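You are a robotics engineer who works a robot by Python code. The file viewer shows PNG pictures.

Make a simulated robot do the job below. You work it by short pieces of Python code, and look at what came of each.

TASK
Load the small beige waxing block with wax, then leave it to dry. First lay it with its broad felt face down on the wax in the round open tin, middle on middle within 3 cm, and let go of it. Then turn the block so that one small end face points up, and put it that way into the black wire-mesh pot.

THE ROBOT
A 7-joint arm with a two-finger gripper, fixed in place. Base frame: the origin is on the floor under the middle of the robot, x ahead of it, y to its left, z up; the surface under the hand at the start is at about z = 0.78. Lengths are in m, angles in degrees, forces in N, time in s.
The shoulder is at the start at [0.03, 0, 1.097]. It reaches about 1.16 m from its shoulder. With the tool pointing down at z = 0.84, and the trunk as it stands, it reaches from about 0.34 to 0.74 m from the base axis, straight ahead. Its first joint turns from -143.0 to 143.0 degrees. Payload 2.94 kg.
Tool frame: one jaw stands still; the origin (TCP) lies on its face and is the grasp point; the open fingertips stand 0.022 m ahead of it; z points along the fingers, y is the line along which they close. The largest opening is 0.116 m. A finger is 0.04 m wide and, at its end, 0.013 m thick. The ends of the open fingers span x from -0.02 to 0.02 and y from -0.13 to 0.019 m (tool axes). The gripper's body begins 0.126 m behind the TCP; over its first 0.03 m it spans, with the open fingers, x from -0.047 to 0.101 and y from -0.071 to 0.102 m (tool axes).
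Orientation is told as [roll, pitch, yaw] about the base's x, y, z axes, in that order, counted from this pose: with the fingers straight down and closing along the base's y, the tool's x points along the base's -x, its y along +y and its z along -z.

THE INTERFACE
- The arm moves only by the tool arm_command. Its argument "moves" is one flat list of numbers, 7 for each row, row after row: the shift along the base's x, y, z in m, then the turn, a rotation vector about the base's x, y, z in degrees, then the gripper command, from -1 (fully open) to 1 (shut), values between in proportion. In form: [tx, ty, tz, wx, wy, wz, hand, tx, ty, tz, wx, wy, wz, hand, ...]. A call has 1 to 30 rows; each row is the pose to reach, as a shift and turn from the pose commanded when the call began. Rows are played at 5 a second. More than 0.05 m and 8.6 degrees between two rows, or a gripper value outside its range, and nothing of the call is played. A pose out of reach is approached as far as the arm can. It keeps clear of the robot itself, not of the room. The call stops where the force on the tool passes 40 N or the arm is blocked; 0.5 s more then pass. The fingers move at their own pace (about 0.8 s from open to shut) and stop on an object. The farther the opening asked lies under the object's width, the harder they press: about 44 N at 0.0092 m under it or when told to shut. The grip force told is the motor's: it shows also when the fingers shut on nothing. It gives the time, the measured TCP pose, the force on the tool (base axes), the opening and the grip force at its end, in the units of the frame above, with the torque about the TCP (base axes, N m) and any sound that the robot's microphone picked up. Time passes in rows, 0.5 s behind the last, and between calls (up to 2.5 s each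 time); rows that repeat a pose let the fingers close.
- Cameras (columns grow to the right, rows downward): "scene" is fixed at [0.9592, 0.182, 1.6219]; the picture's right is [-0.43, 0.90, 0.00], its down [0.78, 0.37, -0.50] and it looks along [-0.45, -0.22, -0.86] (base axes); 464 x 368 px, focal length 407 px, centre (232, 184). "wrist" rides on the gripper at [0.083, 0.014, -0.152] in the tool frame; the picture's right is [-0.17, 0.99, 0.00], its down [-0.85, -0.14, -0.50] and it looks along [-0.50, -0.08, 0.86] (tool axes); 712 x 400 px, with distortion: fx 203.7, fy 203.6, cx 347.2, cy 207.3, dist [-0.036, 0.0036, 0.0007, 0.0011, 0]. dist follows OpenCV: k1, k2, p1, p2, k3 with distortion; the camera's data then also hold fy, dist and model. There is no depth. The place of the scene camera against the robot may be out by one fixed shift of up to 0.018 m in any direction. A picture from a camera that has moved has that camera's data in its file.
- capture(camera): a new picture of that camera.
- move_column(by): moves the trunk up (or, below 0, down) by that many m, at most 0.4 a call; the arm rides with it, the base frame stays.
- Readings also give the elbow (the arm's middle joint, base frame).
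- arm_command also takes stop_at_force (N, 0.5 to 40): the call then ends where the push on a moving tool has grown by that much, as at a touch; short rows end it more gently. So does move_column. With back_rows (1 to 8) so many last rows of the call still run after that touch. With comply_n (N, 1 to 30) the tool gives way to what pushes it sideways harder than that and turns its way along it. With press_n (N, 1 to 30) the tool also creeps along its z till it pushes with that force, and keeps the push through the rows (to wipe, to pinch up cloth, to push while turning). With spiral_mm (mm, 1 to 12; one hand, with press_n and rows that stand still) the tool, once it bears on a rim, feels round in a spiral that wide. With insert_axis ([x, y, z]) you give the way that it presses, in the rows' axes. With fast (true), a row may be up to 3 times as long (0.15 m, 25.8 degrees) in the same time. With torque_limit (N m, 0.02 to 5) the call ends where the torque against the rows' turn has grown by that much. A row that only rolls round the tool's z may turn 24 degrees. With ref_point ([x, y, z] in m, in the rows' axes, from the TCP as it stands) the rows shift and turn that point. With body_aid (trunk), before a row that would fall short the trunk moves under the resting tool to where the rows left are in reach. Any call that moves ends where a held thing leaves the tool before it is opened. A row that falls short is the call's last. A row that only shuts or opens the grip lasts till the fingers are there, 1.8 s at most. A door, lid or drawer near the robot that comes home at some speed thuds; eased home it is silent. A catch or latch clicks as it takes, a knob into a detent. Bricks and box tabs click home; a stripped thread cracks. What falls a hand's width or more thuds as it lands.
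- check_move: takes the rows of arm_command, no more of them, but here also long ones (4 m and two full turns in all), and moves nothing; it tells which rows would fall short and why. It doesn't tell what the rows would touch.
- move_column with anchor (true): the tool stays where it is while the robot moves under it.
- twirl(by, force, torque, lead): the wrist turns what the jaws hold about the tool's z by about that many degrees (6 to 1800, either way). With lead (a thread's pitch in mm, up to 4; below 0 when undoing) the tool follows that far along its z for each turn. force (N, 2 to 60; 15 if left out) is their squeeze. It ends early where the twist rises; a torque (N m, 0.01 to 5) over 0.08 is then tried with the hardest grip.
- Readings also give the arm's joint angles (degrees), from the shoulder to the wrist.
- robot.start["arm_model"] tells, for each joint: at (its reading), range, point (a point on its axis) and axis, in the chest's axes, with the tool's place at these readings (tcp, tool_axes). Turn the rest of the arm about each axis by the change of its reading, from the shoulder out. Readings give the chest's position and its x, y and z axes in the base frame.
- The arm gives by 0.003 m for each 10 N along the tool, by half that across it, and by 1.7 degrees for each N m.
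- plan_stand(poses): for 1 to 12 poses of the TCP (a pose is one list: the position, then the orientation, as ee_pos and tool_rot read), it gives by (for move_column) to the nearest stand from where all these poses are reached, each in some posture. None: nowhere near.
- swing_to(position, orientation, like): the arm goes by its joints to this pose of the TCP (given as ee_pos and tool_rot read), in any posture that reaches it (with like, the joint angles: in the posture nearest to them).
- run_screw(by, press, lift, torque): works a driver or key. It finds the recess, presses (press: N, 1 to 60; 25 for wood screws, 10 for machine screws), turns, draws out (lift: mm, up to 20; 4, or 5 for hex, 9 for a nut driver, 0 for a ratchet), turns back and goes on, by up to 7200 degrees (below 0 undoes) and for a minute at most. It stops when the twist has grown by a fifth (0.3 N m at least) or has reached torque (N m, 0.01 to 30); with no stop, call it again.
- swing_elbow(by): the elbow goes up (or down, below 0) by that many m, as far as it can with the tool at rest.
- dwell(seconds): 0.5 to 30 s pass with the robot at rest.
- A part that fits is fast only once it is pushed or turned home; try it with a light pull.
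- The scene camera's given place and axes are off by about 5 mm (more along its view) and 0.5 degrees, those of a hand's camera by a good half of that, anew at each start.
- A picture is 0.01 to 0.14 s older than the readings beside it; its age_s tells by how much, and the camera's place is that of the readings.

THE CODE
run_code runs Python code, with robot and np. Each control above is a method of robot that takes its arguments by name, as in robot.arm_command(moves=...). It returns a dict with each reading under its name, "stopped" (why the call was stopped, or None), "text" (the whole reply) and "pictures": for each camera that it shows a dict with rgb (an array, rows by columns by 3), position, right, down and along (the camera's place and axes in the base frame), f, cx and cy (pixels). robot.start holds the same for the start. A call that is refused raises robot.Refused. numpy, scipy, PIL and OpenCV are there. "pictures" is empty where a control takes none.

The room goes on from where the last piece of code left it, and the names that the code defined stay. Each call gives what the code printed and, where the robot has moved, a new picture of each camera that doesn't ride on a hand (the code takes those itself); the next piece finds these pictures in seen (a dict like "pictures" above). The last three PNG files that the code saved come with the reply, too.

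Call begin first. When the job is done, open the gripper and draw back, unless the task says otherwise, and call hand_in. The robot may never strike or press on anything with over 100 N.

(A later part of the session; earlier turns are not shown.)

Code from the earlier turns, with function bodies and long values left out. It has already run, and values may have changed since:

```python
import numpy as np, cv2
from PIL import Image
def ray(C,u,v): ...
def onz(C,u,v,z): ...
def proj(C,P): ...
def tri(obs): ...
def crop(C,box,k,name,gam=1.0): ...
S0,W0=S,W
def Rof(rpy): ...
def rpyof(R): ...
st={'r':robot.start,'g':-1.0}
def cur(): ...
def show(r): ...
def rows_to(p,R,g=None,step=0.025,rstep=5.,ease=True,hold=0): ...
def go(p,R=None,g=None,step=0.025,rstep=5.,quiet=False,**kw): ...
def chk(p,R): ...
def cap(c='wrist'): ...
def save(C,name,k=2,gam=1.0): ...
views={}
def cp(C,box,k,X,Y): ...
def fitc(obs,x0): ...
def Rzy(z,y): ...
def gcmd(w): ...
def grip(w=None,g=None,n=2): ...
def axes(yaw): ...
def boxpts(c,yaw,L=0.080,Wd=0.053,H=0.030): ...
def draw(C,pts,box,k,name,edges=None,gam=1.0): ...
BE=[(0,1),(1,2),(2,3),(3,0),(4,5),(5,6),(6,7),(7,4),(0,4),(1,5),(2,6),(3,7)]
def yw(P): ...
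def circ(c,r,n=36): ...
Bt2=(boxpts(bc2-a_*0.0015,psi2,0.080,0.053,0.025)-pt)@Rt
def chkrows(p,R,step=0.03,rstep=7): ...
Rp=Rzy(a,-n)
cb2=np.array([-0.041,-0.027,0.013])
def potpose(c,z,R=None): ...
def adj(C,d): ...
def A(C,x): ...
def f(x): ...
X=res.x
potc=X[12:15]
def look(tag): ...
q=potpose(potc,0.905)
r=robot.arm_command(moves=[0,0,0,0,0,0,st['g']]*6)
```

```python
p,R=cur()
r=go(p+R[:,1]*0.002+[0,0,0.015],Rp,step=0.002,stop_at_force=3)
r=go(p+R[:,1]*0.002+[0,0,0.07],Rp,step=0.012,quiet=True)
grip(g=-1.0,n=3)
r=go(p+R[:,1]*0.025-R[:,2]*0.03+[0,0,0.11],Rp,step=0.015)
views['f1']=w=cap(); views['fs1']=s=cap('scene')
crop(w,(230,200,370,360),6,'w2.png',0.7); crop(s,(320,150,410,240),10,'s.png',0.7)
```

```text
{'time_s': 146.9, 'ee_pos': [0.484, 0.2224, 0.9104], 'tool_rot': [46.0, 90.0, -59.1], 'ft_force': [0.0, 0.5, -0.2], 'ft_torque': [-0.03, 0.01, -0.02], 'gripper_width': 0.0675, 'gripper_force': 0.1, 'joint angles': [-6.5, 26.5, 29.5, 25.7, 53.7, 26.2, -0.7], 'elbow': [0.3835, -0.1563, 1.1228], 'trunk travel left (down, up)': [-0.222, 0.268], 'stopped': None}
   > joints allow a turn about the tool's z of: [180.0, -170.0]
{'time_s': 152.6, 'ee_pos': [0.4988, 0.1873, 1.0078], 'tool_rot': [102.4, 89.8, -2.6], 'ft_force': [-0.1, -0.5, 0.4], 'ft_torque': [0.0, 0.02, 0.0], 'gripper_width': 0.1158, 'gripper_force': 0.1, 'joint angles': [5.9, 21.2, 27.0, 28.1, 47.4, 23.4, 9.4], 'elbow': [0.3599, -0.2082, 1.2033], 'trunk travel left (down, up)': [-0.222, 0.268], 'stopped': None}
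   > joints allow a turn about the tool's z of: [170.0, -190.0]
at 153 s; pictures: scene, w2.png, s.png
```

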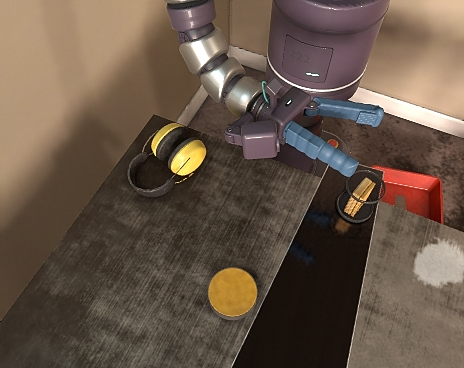

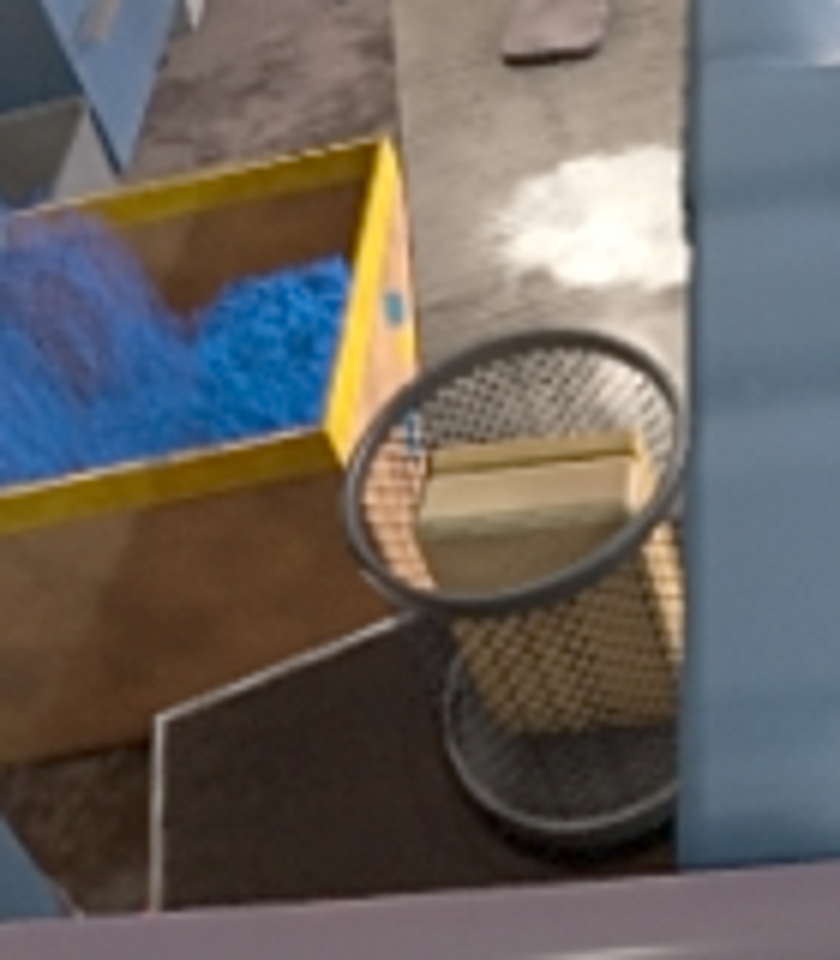

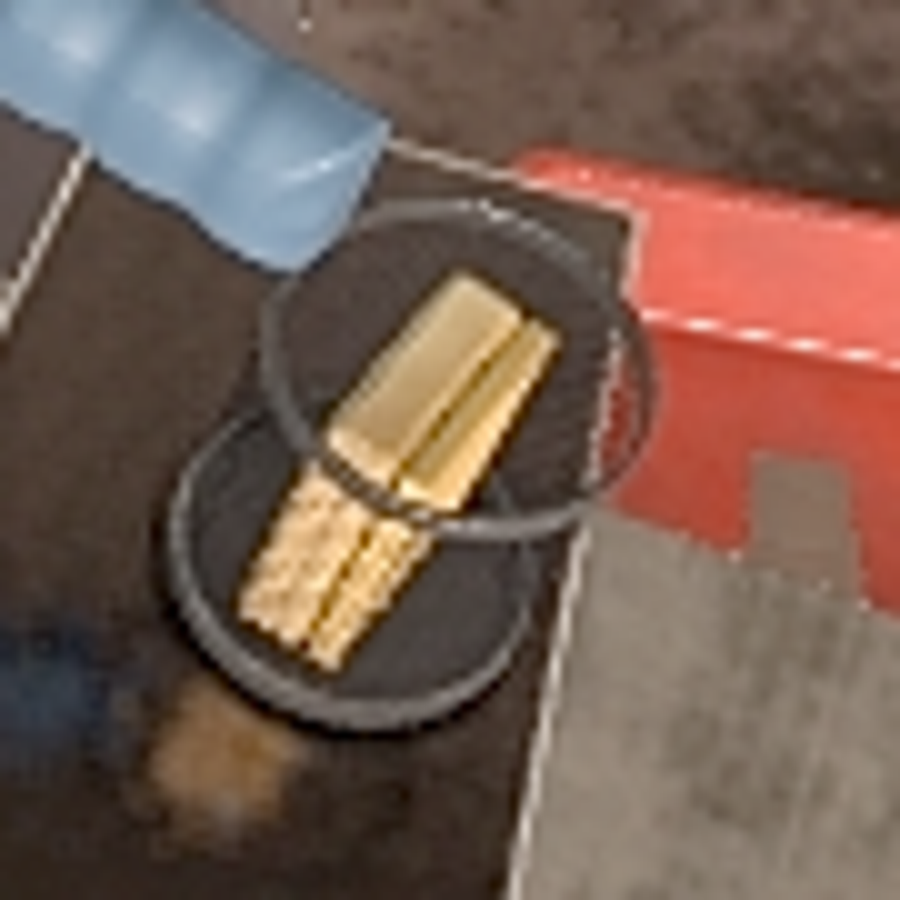

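```python
go([0.54,0.14,1.07],Rp,step=0.02,quiet=True)
print(chkrows([0.60,0.0,1.10],Rof([0,0,0])))
r=go([0.60,0.0,1.10],Rof([0,0,0]),step=0.025,rstep=6)
r=robot.dwell(seconds=3); st['r']=r
sF=cap('scene')
s=A(views['fs1'],X); w=A(views['f1'],X)
t=tri([cp(s,(320,150),10,462,510),cp(w,(230,200),6,636,430)]); print('top felt corner',t)
t2=tri([cp(s,(320,150),10,557,338),cp(w,(230,200),6,430,452)]); print('other top felt corner',t2)
bpt=onz(*cp(s,(320,150),10,335,672),t[0][2]-0.080); print('bottom felt corner',bpt,'tilt deg',np.degrees(np.arctan2(np.linalg.norm((bpt-t[0])[:2]),0.08)))
pc2=onz(*cp(s,(320,150),10,458,368),potc[2]); print('pot now',pc2,'shift',np.linalg.norm(pc2-potc))
Image.fromarray(np.hstack([cv2.resize(c['rgb'],None,fx=2,fy=2,interpolation=cv2.INTER_CUBIC) for c in (S0,sF)])).save('cmp.png')
crop(sF,(320,150,410,240),8,'s.png',0.7)
```

```text
every row is in reach
{'time_s': 161.5, 'ee_pos': [0.6, -0.0, 1.0988], 'tool_rot': [-0.2, 0.1, -0.3], 'ft_force': [-0.9, -0.2, 0.3], 'ft_torque': [0.02, -0.01, -0.01], 'gripper_width': 0.1158, 'gripper_force': 0.0, 'joint angles': [13.1, 12.3, -10.0, 15.2, 15.8, 27.0, -3.1], 'elbow': [0.383, 0.0109, 1.4844], 'trunk travel left (down, up)': [-0.222, 0.268], 'stopped': None}
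   > joints allow a turn about the tool's z of: [170.0, -170.0]
top felt corner (array([0.4744, 0.2595, 0.8609]), [0.0032, 0.0032])
other top felt corner (array([0.4251, 0.2674, 0.865 ]), [0.0009, 0.0009])
bottom felt corner [0.4741 0.2553 0.7809] tilt deg 3.0361167100139244
pot now [0.4471 0.2496 0.8748] shift 0.013871402688541363
at 165 s; pictures: scene, cmp.png, s.png
```

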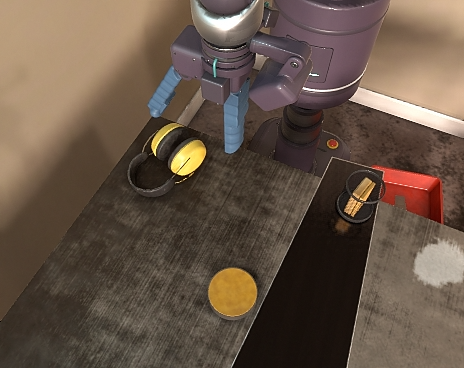

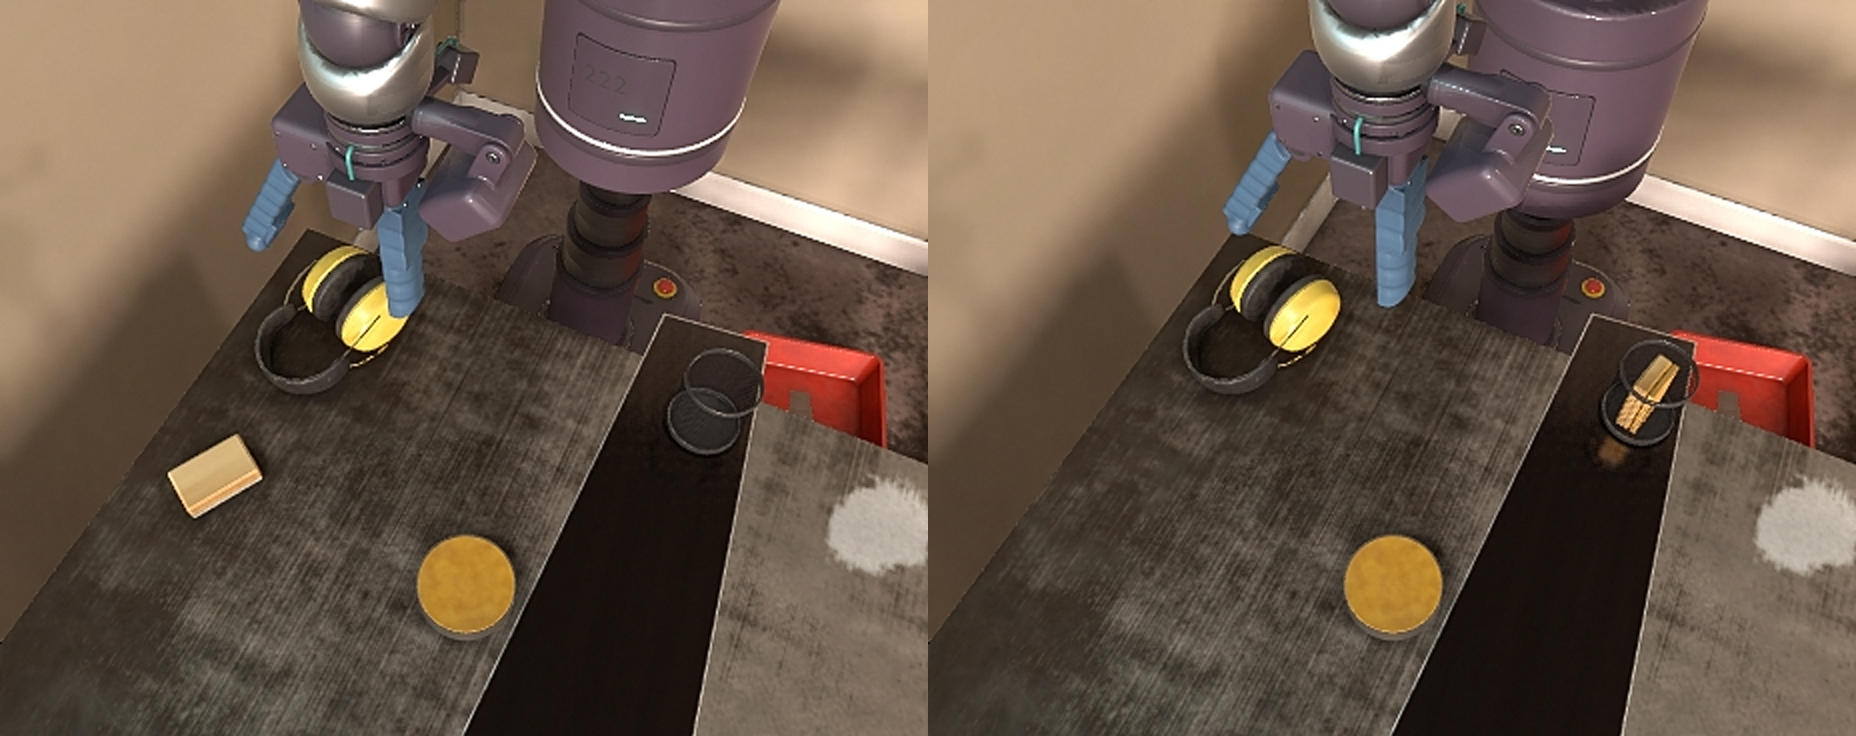

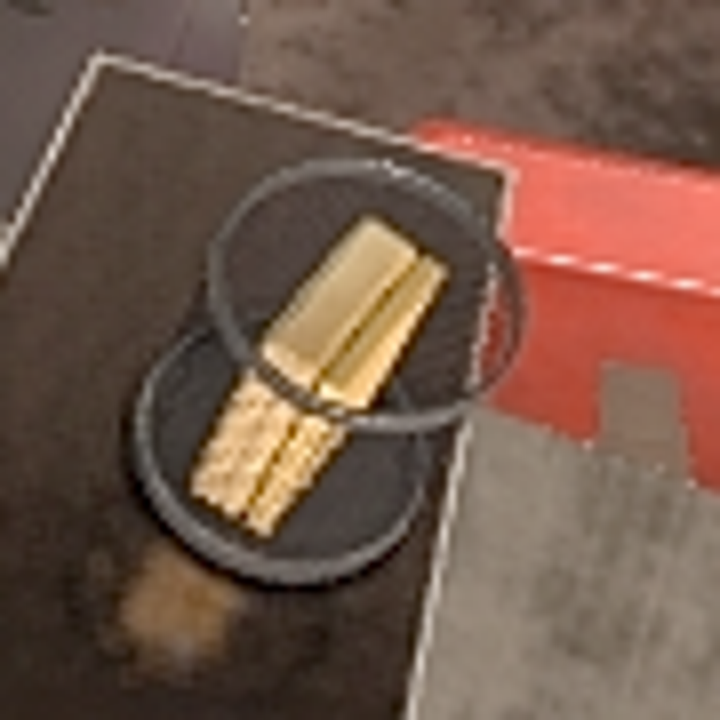

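Request:
hand_in()

```text
Handed in.
```

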